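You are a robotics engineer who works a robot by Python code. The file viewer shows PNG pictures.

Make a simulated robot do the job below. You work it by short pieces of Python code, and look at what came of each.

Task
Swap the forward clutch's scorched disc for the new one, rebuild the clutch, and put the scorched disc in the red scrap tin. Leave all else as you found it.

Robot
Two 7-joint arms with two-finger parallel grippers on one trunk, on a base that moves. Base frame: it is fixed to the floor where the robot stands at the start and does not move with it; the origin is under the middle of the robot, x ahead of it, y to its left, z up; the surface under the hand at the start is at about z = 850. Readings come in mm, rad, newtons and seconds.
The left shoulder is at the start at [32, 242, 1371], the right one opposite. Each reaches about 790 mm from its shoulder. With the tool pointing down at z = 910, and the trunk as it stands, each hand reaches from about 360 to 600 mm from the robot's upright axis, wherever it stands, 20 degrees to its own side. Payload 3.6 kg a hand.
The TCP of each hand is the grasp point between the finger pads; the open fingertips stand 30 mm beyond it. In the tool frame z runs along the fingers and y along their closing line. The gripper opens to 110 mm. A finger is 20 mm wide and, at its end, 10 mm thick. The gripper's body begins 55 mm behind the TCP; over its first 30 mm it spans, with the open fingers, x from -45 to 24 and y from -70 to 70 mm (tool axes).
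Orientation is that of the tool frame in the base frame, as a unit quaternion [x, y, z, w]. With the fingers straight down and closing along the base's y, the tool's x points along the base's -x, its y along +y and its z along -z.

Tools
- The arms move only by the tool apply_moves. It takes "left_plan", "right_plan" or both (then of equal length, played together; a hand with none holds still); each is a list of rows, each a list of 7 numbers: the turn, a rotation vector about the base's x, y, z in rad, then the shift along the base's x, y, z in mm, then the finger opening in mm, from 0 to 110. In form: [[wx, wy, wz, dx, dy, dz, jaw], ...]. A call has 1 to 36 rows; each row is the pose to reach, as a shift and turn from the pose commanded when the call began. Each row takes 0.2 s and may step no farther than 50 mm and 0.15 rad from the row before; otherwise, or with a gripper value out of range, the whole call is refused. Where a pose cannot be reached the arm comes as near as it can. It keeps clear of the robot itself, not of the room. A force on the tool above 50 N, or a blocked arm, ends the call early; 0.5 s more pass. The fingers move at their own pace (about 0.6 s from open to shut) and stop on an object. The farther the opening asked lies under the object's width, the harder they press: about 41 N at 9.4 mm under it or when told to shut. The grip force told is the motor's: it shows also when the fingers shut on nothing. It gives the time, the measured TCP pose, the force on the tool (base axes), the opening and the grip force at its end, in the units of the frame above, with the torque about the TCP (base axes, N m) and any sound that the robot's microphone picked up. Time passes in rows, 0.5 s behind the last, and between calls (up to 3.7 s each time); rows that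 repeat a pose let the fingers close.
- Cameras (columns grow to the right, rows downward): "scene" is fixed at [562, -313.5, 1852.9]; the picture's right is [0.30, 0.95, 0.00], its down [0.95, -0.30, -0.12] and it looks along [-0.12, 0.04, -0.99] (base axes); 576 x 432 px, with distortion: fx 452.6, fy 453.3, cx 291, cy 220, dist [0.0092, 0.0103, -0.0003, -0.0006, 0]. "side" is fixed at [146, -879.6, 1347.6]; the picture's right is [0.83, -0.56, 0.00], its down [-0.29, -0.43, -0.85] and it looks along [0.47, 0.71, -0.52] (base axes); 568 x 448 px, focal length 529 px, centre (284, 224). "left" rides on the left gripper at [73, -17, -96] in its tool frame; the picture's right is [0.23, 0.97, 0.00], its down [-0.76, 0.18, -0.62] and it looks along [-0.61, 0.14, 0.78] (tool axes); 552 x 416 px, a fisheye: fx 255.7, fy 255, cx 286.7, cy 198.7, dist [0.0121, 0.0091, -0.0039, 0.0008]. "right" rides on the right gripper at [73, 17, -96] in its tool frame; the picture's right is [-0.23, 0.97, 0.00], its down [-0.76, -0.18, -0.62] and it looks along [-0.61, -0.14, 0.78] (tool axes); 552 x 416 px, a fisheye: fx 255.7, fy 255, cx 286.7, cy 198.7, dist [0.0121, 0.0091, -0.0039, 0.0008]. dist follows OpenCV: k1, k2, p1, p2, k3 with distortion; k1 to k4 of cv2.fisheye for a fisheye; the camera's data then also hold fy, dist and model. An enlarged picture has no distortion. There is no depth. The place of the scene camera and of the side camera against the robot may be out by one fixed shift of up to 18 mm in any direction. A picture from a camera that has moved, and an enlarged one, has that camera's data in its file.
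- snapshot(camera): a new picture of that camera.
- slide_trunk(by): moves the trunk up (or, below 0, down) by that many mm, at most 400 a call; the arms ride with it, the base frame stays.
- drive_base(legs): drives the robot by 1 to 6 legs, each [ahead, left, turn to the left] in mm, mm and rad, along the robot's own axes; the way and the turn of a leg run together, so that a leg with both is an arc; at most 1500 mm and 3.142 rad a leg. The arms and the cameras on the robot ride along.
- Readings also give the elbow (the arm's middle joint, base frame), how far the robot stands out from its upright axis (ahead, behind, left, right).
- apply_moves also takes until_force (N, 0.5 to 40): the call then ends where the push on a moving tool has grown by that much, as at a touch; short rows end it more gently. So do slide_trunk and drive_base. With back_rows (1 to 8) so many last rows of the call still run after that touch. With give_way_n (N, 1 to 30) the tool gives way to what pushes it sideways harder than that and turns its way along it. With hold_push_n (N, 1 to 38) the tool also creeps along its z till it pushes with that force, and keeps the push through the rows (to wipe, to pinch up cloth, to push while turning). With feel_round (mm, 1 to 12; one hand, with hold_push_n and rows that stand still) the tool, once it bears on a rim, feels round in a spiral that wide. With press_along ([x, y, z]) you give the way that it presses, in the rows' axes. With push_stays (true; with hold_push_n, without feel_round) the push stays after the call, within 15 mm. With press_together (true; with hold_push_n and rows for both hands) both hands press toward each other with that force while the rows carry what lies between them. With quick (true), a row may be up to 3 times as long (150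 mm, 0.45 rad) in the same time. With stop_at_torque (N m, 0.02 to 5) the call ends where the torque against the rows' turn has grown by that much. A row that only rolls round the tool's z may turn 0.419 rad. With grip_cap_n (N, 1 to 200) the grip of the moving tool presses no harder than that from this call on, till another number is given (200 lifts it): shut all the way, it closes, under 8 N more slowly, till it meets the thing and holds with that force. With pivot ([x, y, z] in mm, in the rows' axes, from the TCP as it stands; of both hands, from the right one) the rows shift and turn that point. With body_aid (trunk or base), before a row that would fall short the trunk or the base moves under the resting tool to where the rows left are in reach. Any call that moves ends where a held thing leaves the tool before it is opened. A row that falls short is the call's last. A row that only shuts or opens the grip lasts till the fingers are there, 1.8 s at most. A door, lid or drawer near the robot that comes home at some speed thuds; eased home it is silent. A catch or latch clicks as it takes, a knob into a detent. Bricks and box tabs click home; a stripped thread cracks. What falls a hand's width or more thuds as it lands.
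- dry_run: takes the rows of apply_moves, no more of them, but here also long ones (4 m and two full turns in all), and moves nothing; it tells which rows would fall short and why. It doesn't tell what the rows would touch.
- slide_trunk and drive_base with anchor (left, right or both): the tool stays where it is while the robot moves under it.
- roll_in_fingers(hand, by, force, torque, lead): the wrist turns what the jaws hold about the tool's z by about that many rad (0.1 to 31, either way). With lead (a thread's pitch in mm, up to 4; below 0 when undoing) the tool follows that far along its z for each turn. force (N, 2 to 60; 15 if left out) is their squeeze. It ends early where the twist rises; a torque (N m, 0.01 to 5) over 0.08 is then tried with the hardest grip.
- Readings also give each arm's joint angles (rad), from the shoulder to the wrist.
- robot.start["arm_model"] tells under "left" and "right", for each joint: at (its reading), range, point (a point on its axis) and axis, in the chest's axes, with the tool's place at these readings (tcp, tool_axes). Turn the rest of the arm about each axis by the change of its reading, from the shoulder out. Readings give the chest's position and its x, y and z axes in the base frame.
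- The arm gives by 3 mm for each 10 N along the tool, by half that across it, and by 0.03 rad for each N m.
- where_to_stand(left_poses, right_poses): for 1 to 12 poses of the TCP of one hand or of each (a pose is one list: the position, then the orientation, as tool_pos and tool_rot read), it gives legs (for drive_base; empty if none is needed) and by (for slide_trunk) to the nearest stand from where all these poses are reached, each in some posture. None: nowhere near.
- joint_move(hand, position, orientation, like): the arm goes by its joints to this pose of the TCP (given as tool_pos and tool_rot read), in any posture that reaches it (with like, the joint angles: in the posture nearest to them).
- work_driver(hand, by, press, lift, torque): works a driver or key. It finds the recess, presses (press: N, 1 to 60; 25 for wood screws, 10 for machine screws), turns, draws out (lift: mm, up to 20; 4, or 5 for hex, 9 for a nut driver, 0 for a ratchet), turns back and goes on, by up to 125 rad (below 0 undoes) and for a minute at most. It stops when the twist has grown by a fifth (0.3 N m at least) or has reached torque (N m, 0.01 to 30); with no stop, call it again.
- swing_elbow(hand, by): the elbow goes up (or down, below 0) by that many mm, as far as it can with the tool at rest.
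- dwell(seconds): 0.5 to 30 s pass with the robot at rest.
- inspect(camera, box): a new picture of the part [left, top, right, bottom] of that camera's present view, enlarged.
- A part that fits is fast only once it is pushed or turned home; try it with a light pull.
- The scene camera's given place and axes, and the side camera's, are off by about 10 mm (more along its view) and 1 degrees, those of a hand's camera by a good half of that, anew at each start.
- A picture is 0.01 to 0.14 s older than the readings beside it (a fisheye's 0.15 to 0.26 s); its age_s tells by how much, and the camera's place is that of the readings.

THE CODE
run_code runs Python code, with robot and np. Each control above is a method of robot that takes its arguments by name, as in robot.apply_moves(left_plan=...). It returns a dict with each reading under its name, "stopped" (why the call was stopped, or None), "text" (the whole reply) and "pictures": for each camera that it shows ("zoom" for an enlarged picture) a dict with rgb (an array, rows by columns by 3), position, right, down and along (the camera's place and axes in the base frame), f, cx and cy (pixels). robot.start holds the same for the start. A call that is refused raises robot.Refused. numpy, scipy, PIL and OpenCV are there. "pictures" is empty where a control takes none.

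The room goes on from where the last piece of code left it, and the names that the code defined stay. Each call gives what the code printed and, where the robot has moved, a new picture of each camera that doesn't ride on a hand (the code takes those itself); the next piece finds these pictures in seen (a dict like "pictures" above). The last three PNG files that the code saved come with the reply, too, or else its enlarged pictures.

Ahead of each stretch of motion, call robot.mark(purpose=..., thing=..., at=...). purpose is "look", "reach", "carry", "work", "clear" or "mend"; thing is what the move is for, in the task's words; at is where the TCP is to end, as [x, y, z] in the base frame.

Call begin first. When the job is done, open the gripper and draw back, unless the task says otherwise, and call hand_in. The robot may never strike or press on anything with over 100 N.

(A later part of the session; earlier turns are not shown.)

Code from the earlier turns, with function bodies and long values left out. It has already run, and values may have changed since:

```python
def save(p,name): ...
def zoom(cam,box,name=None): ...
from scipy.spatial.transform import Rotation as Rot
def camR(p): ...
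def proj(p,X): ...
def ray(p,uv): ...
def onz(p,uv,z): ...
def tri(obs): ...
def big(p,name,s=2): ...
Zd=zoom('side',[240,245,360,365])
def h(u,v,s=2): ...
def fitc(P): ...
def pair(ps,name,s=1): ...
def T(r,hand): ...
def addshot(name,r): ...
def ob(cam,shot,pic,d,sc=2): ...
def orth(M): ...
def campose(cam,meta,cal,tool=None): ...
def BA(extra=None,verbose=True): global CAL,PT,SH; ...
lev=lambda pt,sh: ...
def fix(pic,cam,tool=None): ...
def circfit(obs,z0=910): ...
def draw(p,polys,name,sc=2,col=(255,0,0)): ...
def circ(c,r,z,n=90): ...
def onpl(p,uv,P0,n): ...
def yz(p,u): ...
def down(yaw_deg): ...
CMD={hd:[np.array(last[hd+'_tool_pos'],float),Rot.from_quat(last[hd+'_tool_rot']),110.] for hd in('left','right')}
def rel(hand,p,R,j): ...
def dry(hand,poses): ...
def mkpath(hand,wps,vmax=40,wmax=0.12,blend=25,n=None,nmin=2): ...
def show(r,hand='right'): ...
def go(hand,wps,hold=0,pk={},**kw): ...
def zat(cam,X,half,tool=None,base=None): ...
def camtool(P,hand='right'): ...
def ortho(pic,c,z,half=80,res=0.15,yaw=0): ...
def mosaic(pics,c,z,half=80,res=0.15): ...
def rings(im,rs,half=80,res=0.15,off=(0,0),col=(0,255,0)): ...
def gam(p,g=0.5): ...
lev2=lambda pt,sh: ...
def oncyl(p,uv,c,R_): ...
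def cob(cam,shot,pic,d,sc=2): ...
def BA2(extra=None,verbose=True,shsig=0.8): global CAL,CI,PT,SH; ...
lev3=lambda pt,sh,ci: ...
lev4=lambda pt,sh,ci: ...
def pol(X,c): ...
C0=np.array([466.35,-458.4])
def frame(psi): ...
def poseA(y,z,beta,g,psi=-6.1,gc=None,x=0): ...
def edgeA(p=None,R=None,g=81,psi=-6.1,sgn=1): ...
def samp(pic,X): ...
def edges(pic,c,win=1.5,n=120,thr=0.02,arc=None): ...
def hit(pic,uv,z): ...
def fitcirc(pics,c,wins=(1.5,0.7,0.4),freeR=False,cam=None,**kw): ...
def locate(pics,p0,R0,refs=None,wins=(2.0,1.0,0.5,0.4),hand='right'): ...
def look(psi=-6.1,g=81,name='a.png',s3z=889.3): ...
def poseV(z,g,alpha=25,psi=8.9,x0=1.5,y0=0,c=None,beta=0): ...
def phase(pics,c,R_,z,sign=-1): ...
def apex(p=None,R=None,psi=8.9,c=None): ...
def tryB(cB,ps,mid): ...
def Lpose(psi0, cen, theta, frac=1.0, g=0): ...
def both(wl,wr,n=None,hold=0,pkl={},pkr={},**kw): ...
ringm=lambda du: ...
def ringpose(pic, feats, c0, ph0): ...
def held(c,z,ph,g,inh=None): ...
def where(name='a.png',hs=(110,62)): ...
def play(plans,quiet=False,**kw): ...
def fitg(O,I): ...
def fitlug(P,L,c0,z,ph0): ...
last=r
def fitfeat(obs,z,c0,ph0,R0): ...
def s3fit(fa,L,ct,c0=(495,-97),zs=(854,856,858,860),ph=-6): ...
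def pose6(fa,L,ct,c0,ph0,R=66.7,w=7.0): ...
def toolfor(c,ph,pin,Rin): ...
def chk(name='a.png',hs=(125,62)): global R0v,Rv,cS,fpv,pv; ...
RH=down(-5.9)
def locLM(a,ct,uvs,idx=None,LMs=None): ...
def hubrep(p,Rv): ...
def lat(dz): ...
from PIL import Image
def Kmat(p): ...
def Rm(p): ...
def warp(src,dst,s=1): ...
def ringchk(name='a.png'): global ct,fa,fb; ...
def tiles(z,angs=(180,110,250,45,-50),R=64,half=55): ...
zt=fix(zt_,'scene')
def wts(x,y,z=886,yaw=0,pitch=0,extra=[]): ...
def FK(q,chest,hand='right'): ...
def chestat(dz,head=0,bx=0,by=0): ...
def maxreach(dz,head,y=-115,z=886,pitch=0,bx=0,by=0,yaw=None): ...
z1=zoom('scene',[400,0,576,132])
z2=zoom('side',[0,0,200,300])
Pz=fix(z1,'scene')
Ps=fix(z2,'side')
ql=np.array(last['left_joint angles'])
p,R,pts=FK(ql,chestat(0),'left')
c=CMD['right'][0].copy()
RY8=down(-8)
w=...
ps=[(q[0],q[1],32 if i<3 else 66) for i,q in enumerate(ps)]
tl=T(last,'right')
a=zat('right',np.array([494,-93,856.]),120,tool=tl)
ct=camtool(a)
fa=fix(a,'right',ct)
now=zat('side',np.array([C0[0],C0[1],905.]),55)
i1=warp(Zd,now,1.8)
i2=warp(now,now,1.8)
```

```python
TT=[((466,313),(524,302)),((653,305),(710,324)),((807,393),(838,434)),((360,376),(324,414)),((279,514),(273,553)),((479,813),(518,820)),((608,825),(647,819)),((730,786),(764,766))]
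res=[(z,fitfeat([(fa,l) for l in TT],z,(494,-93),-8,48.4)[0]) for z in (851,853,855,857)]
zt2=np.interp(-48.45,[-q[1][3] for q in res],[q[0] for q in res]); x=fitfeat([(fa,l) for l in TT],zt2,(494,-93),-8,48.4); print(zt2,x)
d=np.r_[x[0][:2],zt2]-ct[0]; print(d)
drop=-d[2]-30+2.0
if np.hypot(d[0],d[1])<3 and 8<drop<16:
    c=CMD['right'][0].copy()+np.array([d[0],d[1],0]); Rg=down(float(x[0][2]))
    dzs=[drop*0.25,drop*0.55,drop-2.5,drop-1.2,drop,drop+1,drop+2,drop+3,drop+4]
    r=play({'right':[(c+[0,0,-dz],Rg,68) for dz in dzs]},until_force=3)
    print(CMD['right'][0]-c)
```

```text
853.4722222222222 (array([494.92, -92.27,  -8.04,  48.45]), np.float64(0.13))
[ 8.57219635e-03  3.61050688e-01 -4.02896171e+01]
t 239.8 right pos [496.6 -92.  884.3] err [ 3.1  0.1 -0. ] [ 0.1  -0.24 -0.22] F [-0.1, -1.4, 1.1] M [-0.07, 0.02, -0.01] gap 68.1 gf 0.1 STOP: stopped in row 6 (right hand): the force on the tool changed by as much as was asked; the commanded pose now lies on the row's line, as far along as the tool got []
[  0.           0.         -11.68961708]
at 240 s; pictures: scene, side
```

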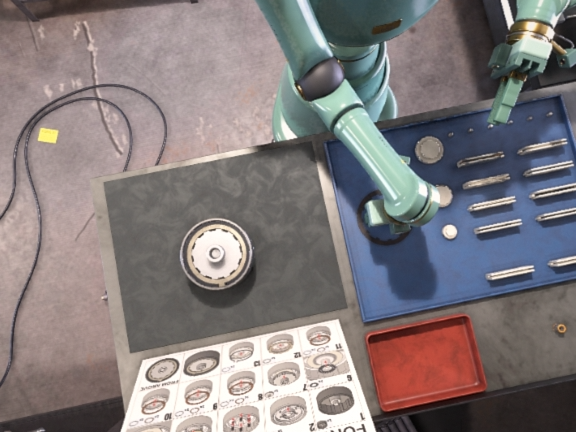

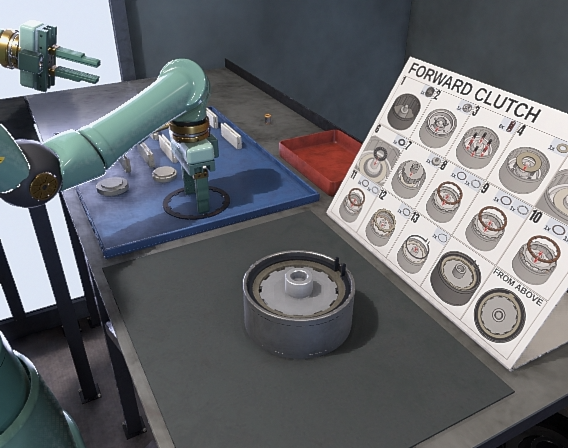

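```python
c=CMD['right'][0].copy()
r=play({'right':[(c,Rg,75),(c,Rg,82),(c,Rg,82)]})
if 77<r['right_finger_gap']<79.5:
    robot.mark(purpose='carry',thing='scorched disc to the red scrap tin',at=[803,-108,886])
    pre=[(c+[0,0,dz],Rg,82) for dz in (2,6)]
    w=[(np.array([c[0],c[1],915.]),Rg,82),(np.array([520,-96,938.]),Rg,82),(np.array([565,-100,940.]),Rg,82)]
    CMD['right'][0]=pre[-1][0].copy(); ps=pre+mkpath('right',w,vmax=24,blend=14); CMD['right'][0]=c.copy()
    dry('right',ps)
    r=play({'right':ps})
    print(r['right_elbow'],r['right_joint angles'])
```

```text
t 240.6 right pos [496.3 -92.2 884.3] err [ 2.8 -0.1 -0. ] [-0.12 -0.11 -0.22] F [-0.9, -0.9, 1.0] M [-0.05, 0.02, 0.01] gap 78.4 gf 0.1 STOP: None []
every row is in reach
t 242.8 right pos [ 567.3 -100.8  939. ] err [ 2.3 -0.8 -1. ] [ 0.    0.   -0.22] F [-1.1, 0.2, 0.2] M [0.0, 0.03, 0.01] gap 78.4 gf 0.2 STOP: None []
[283.8, -163.3, 1083.5] [0.888, -0.246, -0.084, 1.0, 2.18, 2.313, 2.644]
at 243 s; pictures: scene, side
```

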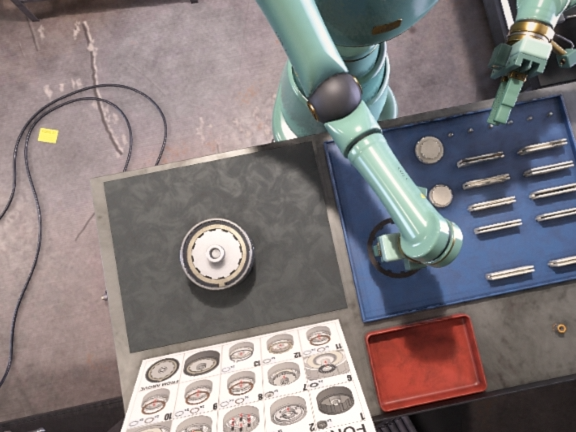

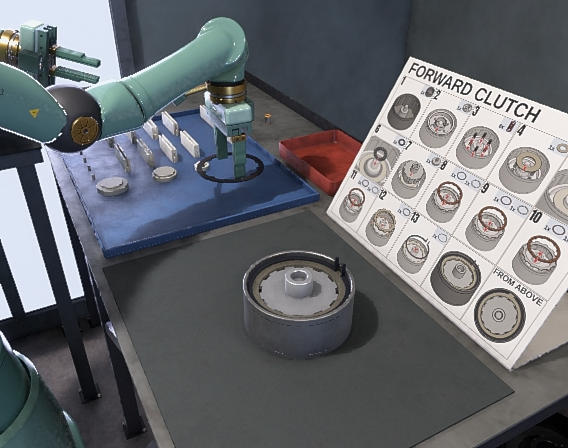

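```python
r=robot.drive_base(legs=[[0,0,1.047]],anchor='both')
last=r
print(r['text'])
```

```text
t: 251.4
left_tool_pos: [389.3, 109.5, 1072.2]
left_tool_rot: [0.708, 0.355, 0.27, 0.548]
left_ft_force: [-0.3, -0.8, -0.3]
left_moment: [0.04, 0.0, 0.02]
left_finger_gap: 19.6
left_finger_force: 0.0
left_joint angles: [1.477, -0.115, -1.894, 1.637, -0.377, -0.145, 0.29]
left_elbow: [26.7, 390.8, 1209.1]
right_tool_pos: [566.2, -109.1, 939.2]
right_tool_rot: [0.075, 0.997, 0.002, -0.001]
right_ft_force: [0.5, -0.1, -0.1]
right_moment: [0.01, 0.01, 0.01]
right_finger_gap: 78.4
right_finger_force: 0.1
right_joint angles: [-0.284, 0.466, 0.895, 2.047, 2.503, 2.875, 2.529]
right_elbow: [332.0, -232.1, 1012.0]
trunk travel left (down, up): [-385.0, 378.0]
robot x, y, heading: [1.1, 0.5, 1.035]
stands out: [412.0, 315.0, 301.0, 591.0]
chest position: [15.3, 25.0, 1271.3]
chest axes: [[0.5108, 0.8558, -0.0823], [-0.8586, 0.5126, 0.0003], [0.0424, 0.0705, 0.9966]]
at 251 s; pictures: scene, side
```

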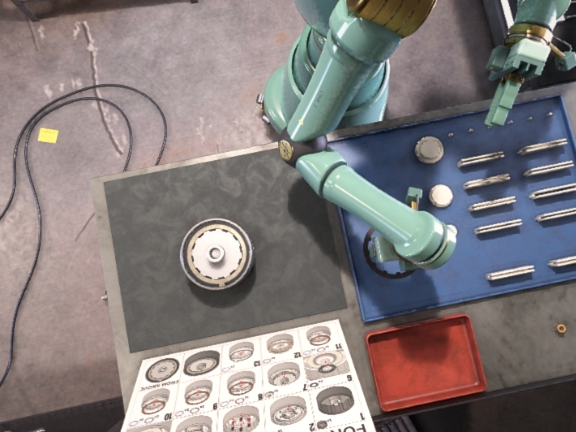

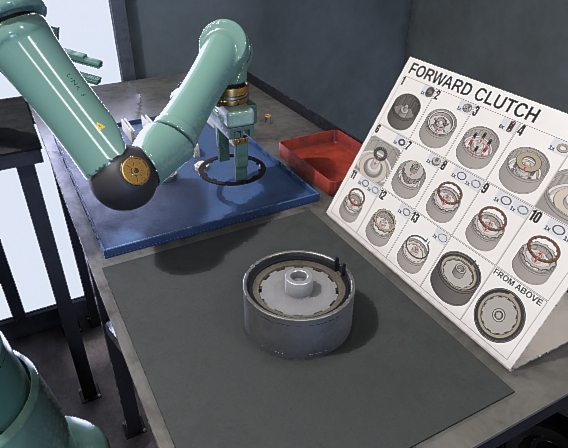

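```python
for hd in ('left','right'):
    CMD[hd][0]=np.array(last[hd+'_tool_pos'],float); CMD[hd][1]=Rot.from_quat(last[hd+'_tool_rot'])
CMD['right'][0]+=np.array([-1.5,0,0.5])
Rn=CMD['right'][1]; print(Rn.as_euler('zyx',degrees=True))
Rg=down(-8)
for x in (770,785,795,803):
    ps=mkpath('right',[(np.array([x,-110,936.]),Rg,82)],vmax=30)
    print(x,end=' '); dry('right',ps)
zs_=fix(zoom('side',[265,110,385,205]),'side'); big(gam(zs_,0.7),'a.png')
rr=robot.snapshot(camera='right')['pictures']['right']; big(gam(rr,0.7),'b.png')
```

```text
[-1.71395777e+02 -9.70941479e-02 -1.79762823e+02]
770 every row is in reach
785 every row is in reach
795 every row is in reach
803 every row is in reach
at 251 s; pictures: scene, side, a.png, b.png
```

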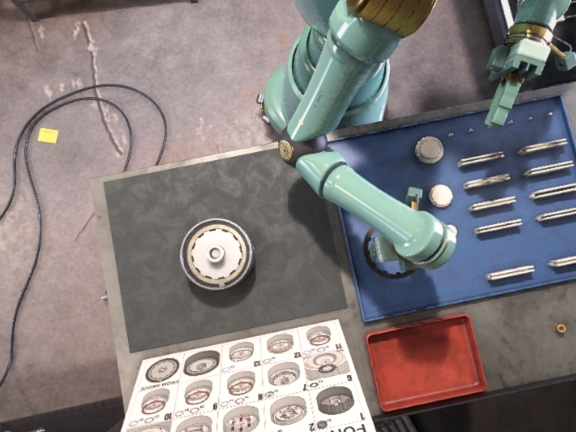

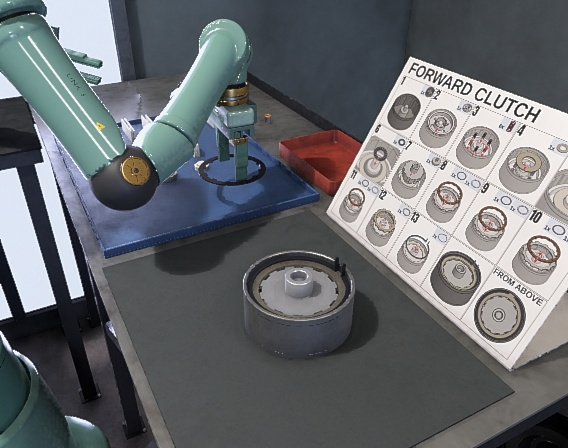

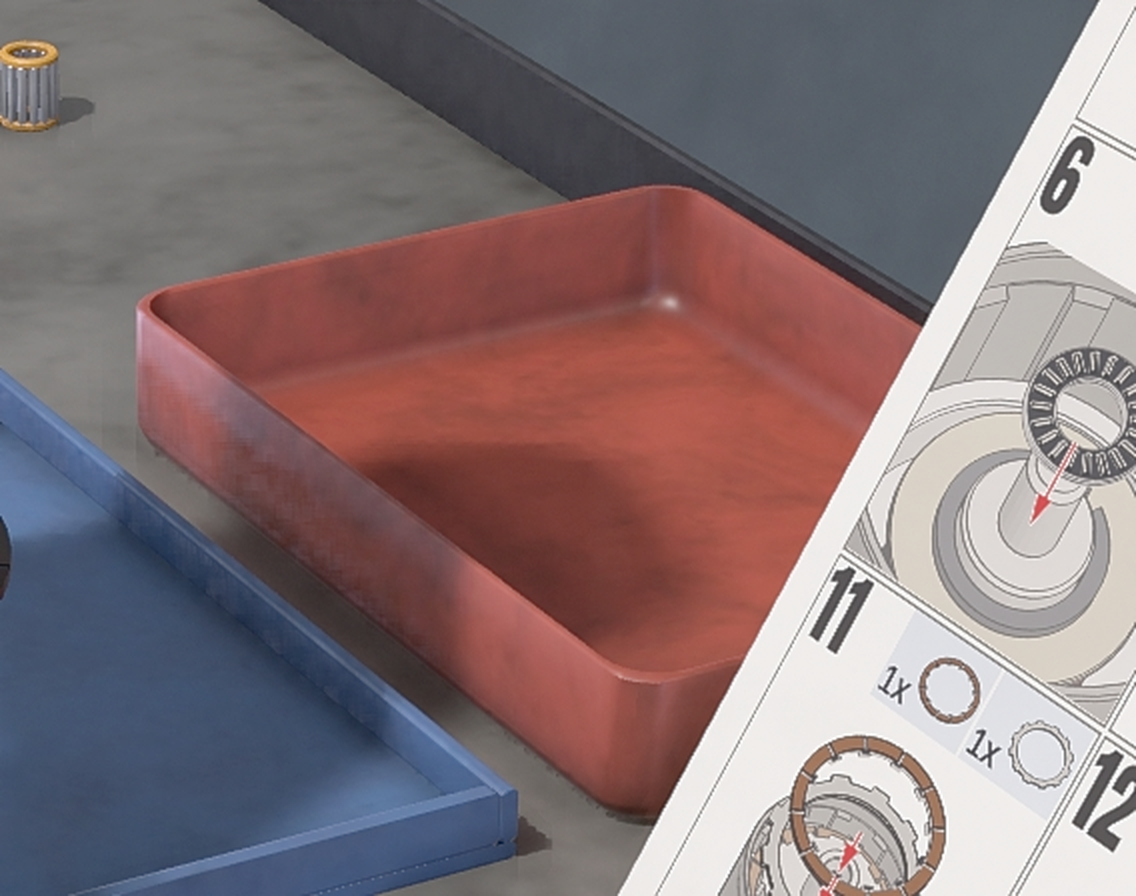

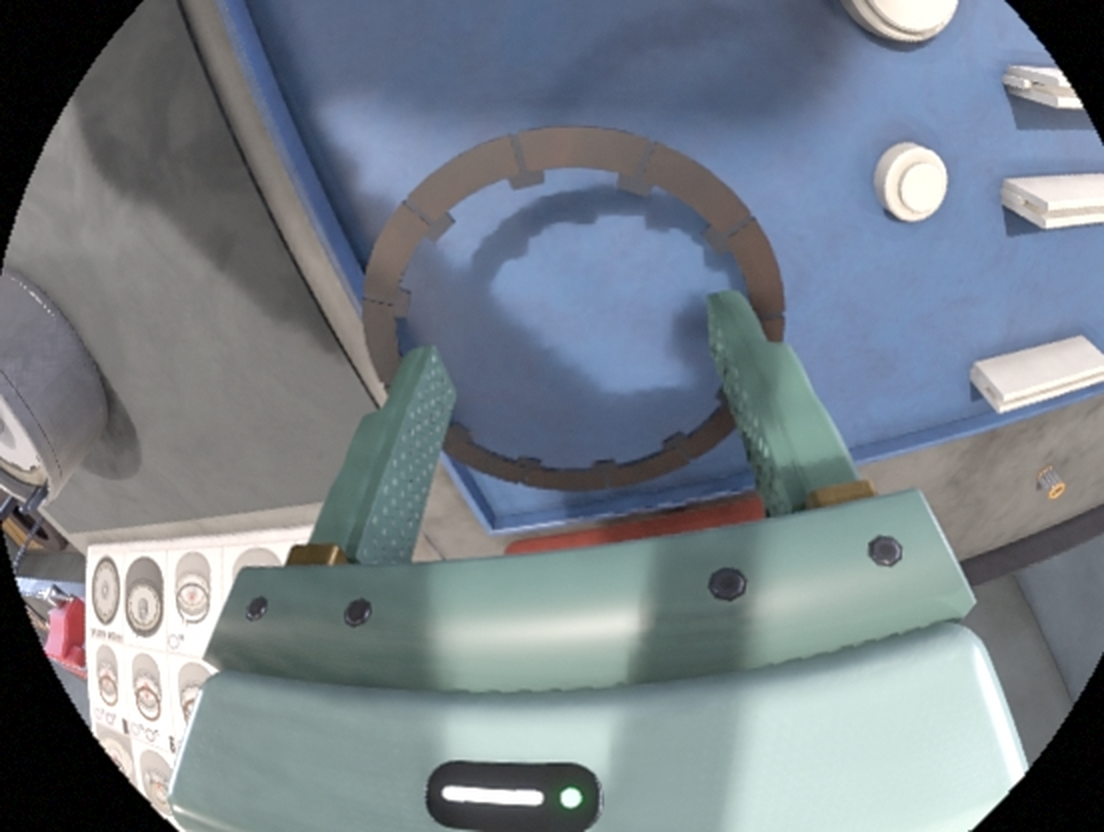

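```python
for us,uc in (((147,297),(862,172)),((672,186),(968,640)),((632,678),(216,292))):
    print(tri([(zs_,h(*us)),(zt,h(*uc))]))
for x in (798,803):
    ps=mkpath('right',[(np.array([x,-110,940.]),Rg,82),(np.array([x,-110,883.]),Rg,82)],vmax=30,blend=8)
    print(x,end=' '); dry('right',ps)
```

```text
(array([746.12624919,  -1.1546307 , 882.09528912]), [0.3, 0.3])
(array([890.05763216, -19.00083234, 882.75499504]), [1.9, 1.9])
(array([ 720.17726461, -210.92053103,  881.58857645]), [1.0, 1.0])
798 every row is in reach
803 every row is in reach
at 251 s; pictures: scene, side
```

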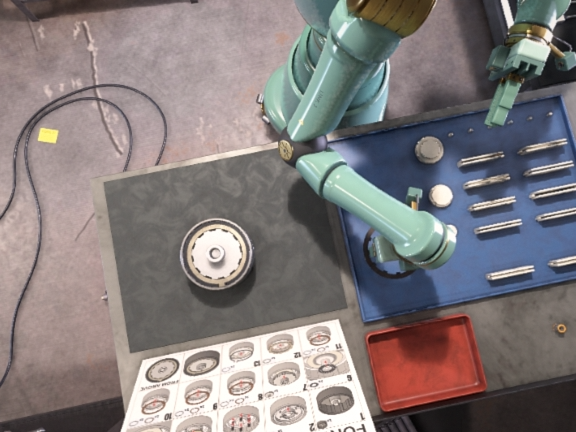

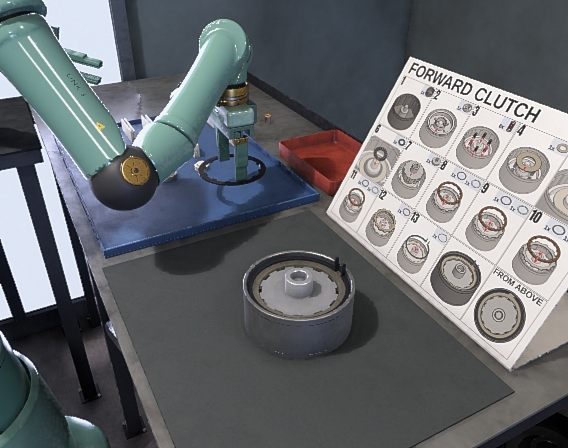

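```python
robot.mark(purpose='carry',thing='scorched disc into the red scrap tin',at=[803,-110,884])
ps=mkpath('right',[(np.array([700,-110,940.]),Rg,82),(np.array([802,-110,936.]),Rg,82),(np.array([802,-110,924.]),Rg,82)],vmax=26,blend=12)
r=play({'right':ps}); print(r['right_joint angles'],r['right_elbow'],r['chest position'])
```

```text
t 254.6 right pos [ 803.5 -108.   923.5] err [ 1.5  2.  -0.5] [ 0.11 -0.01 -0.02] F [-1.2, 0.3, -1.3] M [0.02, -0.02, 0.03] gap 78.4 gf 0.2 STOP: None []
[0.78, 0.831, 0.876, 0.576, 2.377, 1.95, 2.555] [514.6, -83.9, 1133.9] [15.6, 25.7, 1272.5]
at 255 s; pictures: scene, side
```

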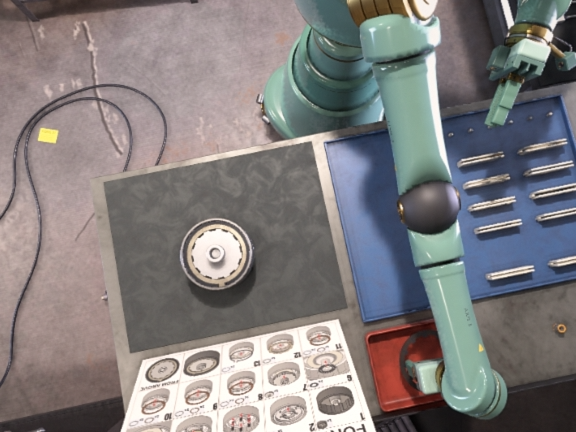

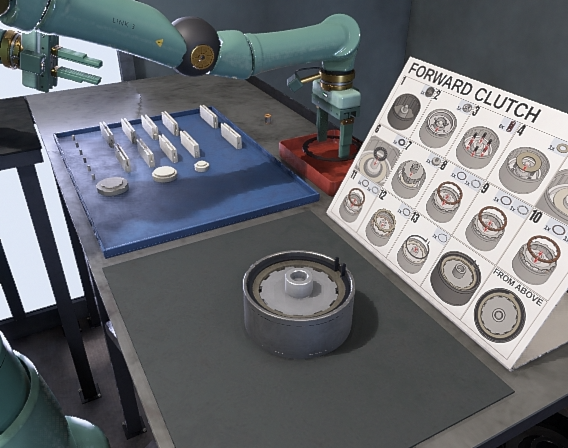

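```python
tl=T(last,'right')
a=zat('right',np.array([795,-110,885.]),150,tool=tl); ct=camtool(a); fa=fix(a,'right',ct); print(ct[0])
draw(fa,[circ(ct[0][:2],62.1,882.)],'a.png')
zs_=fix(zoom('side',[265,100,395,205]),'side'); big(gam(zs_,0.7),'b.png')
```

```text
[ 803.706908   -109.82268123  923.2556286 ]
at 255 s; pictures: a.png, b.png
```

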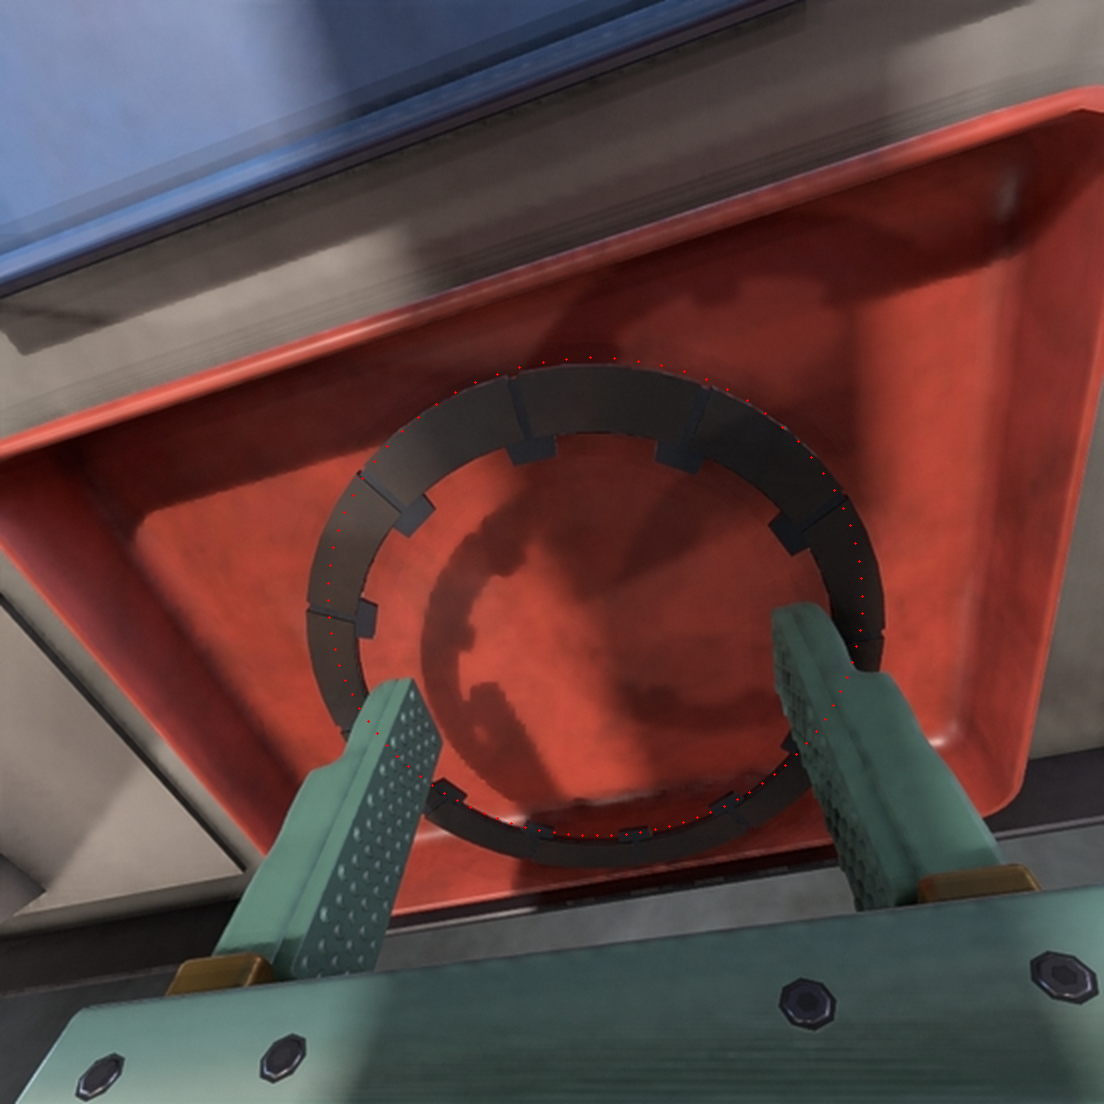

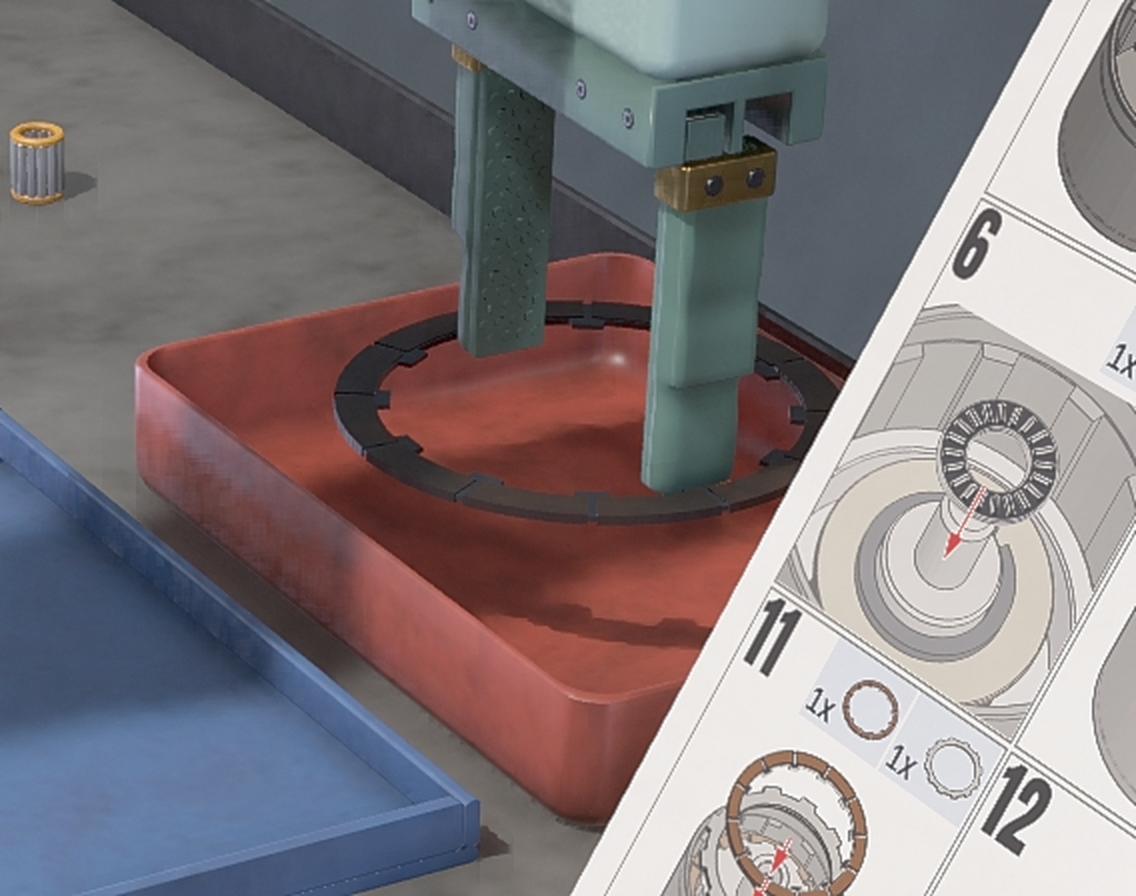

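```python
c=CMD['right'][0].copy()
dzs=(4,9,14,19,24,29,33,36,38,39.5,41,42.5,44)
r=play({'right':[(c+[0,0,-dz],Rg,82) for dz in dzs]},until_force=3); print(r['right_joint angles'],r['chest position'])
```

```text
t 257.6 right pos [ 803.1 -109.4  884.9] err [ 1.1  0.6 -0. ] [-0.01 -0.11 -0.02] F [0.0, -0.7, 0.8] M [-0.05, -0.01, 0.01] gap 78.4 gf 0.0 STOP: stopped in row 12 (right hand): the force on the tool changed by as much as was asked; the commanded pose now lies on the row's line, as far along as the tool got []
[0.895, 0.895, 0.949, 0.248, 2.368, 1.628, 2.705] [14.4, 26.5, 1272.0]
at 258 s; pictures: scene, side
```

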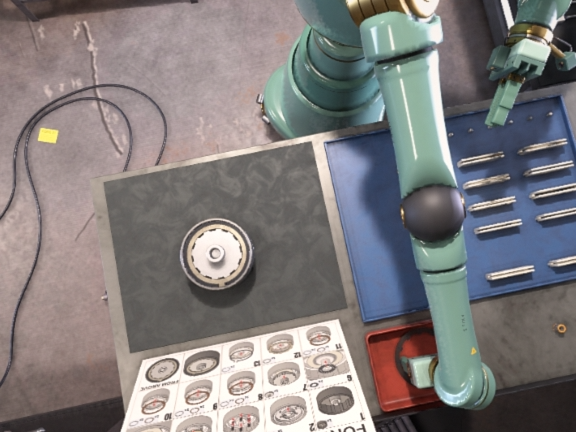

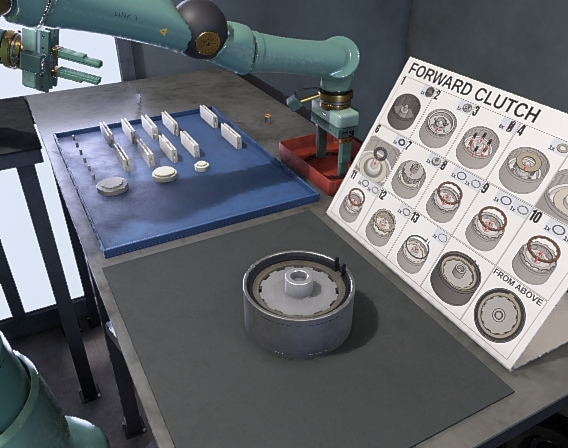

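```python
robot.mark(purpose='clear',thing='scorched disc in the red scrap tin',at=[640,-110,1020])
c=CMD['right'][0].copy()
pre=[(c+[0,0,0.3],Rg,74),(c+[0,0,1],Rg,64),(c+[0,0,5],Rg,64)]
CMD['right'][0]=pre[-1][0].copy()
ps=mkpath('right',[(np.array([c[0]-3,c[1],945.]),Rg,64),(np.array([740,-110,990.]),Rg,64),(np.array([640,-110,1020.]),Rg,64)],vmax=36,blend=16)
CMD['right'][0]=c.copy()
ps=pre+[(q[0],q[1],64 if q[0][2]<950 else 90) for q in ps]
pl=[(CMD['left'][0].copy(),CMD['left'][1],20 if q[2]<90 else 90) for q in ps]
dry('right',ps)
r=play({'right':ps,'left':pl}); print(r['right_elbow'],r['left_finger_gap'])
```

```text
every row is in reach
t 260.7 right pos [ 640.8 -109.8 1020.8] err [0.8 0.2 0.8] [ 0.21 -0.24 -0.15] F [-1.0, -0.8, -0.3] M [0.0, 0.02, 0.01] gap 90.2 gf 0.0 STOP: None []
t 260.7 left pos [ 389.1  109.8 1072.2] err [-0.2  0.3  0. ] [ 0.  0. -0.] F [-0.4, 0.1, 0.2] M [-0.02, 0.02, 0.02] gap 89.8 gf 0.0 STOP: None []
[419.5, -253.1, 1085.6] 89.8
at 261 s; pictures: scene, side
```

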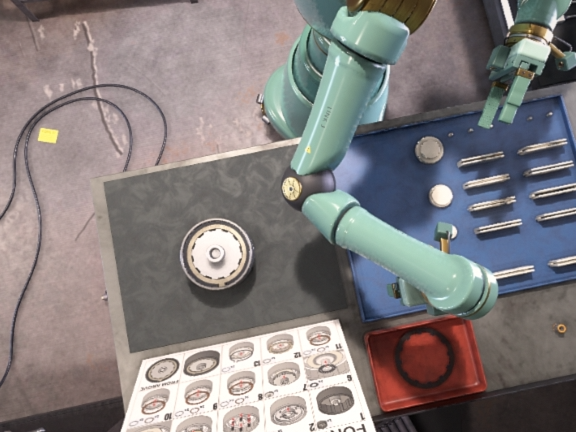

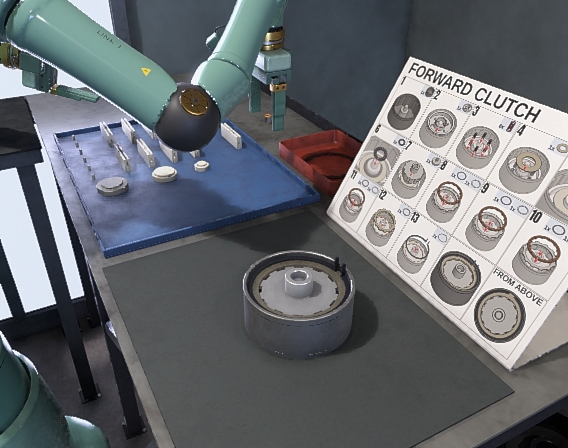

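```python
z1=zoom('scene',[340,290,510,425]); 
z2=zat('scene',np.array([C0[0],C0[1],905.]),45)
Image.fromarray(np.hstack([np.asarray(z1['rgb']),np.asarray(z2['rgb'])])).save('a.png')
s0=robot.start['pictures']['scene']['rgb']; s1=robot.snapshot(camera='scene')['pictures']['scene']['rgb']
Image.fromarray(np.hstack([np.asarray(s0),np.asarray(s1)])).save('b.png')
t0=robot.start['pictures']['side']['rgb']; t1=robot.snapshot(camera='side')['pictures']['side']['rgb']
Image.fromarray(np.hstack([np.asarray(t0),np.asarray(t1)])).save('c.png')
```

```text
at 261 s; pictures: a.png, b.png, c.png
```

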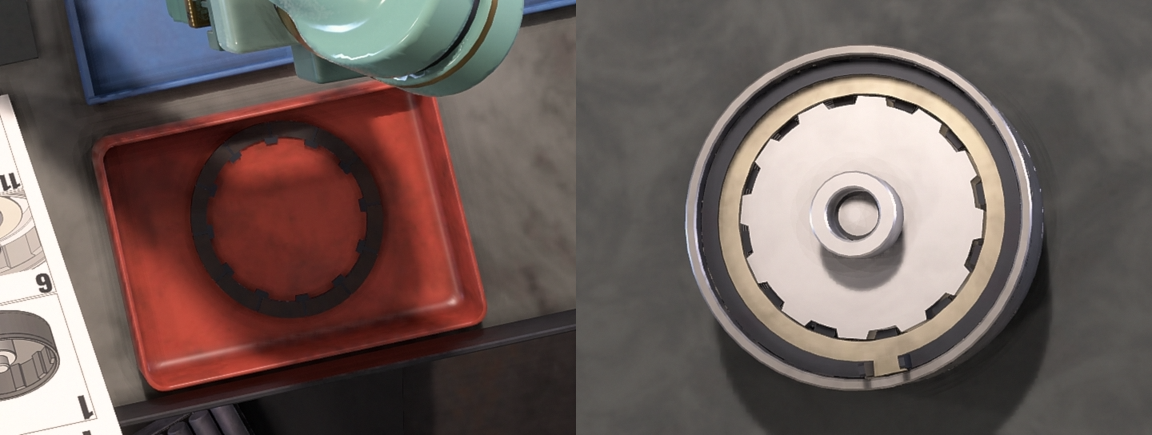

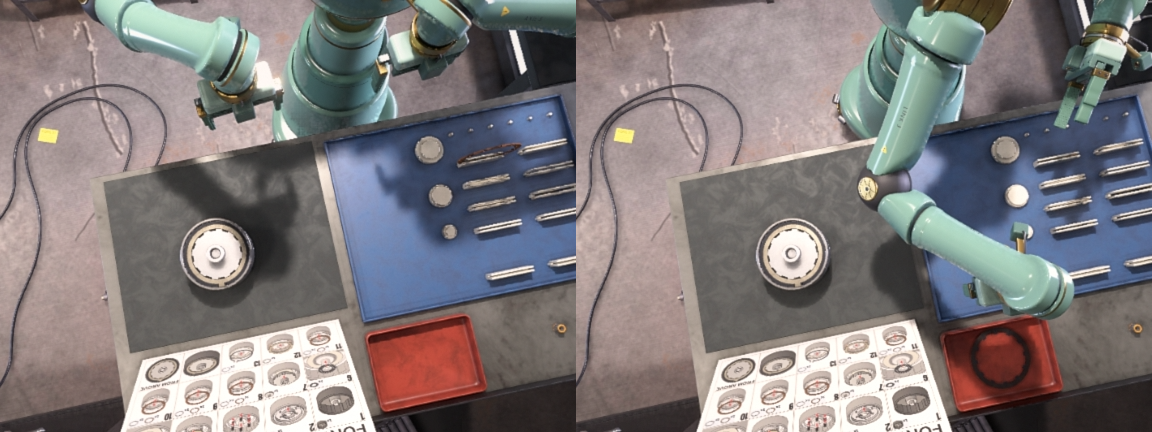

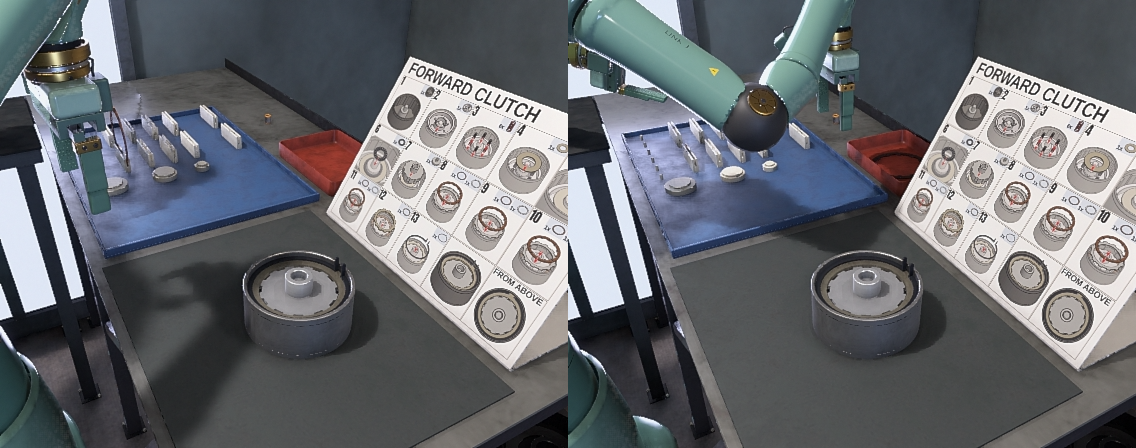

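Request:
hand_in()

```text
Handed in.
```

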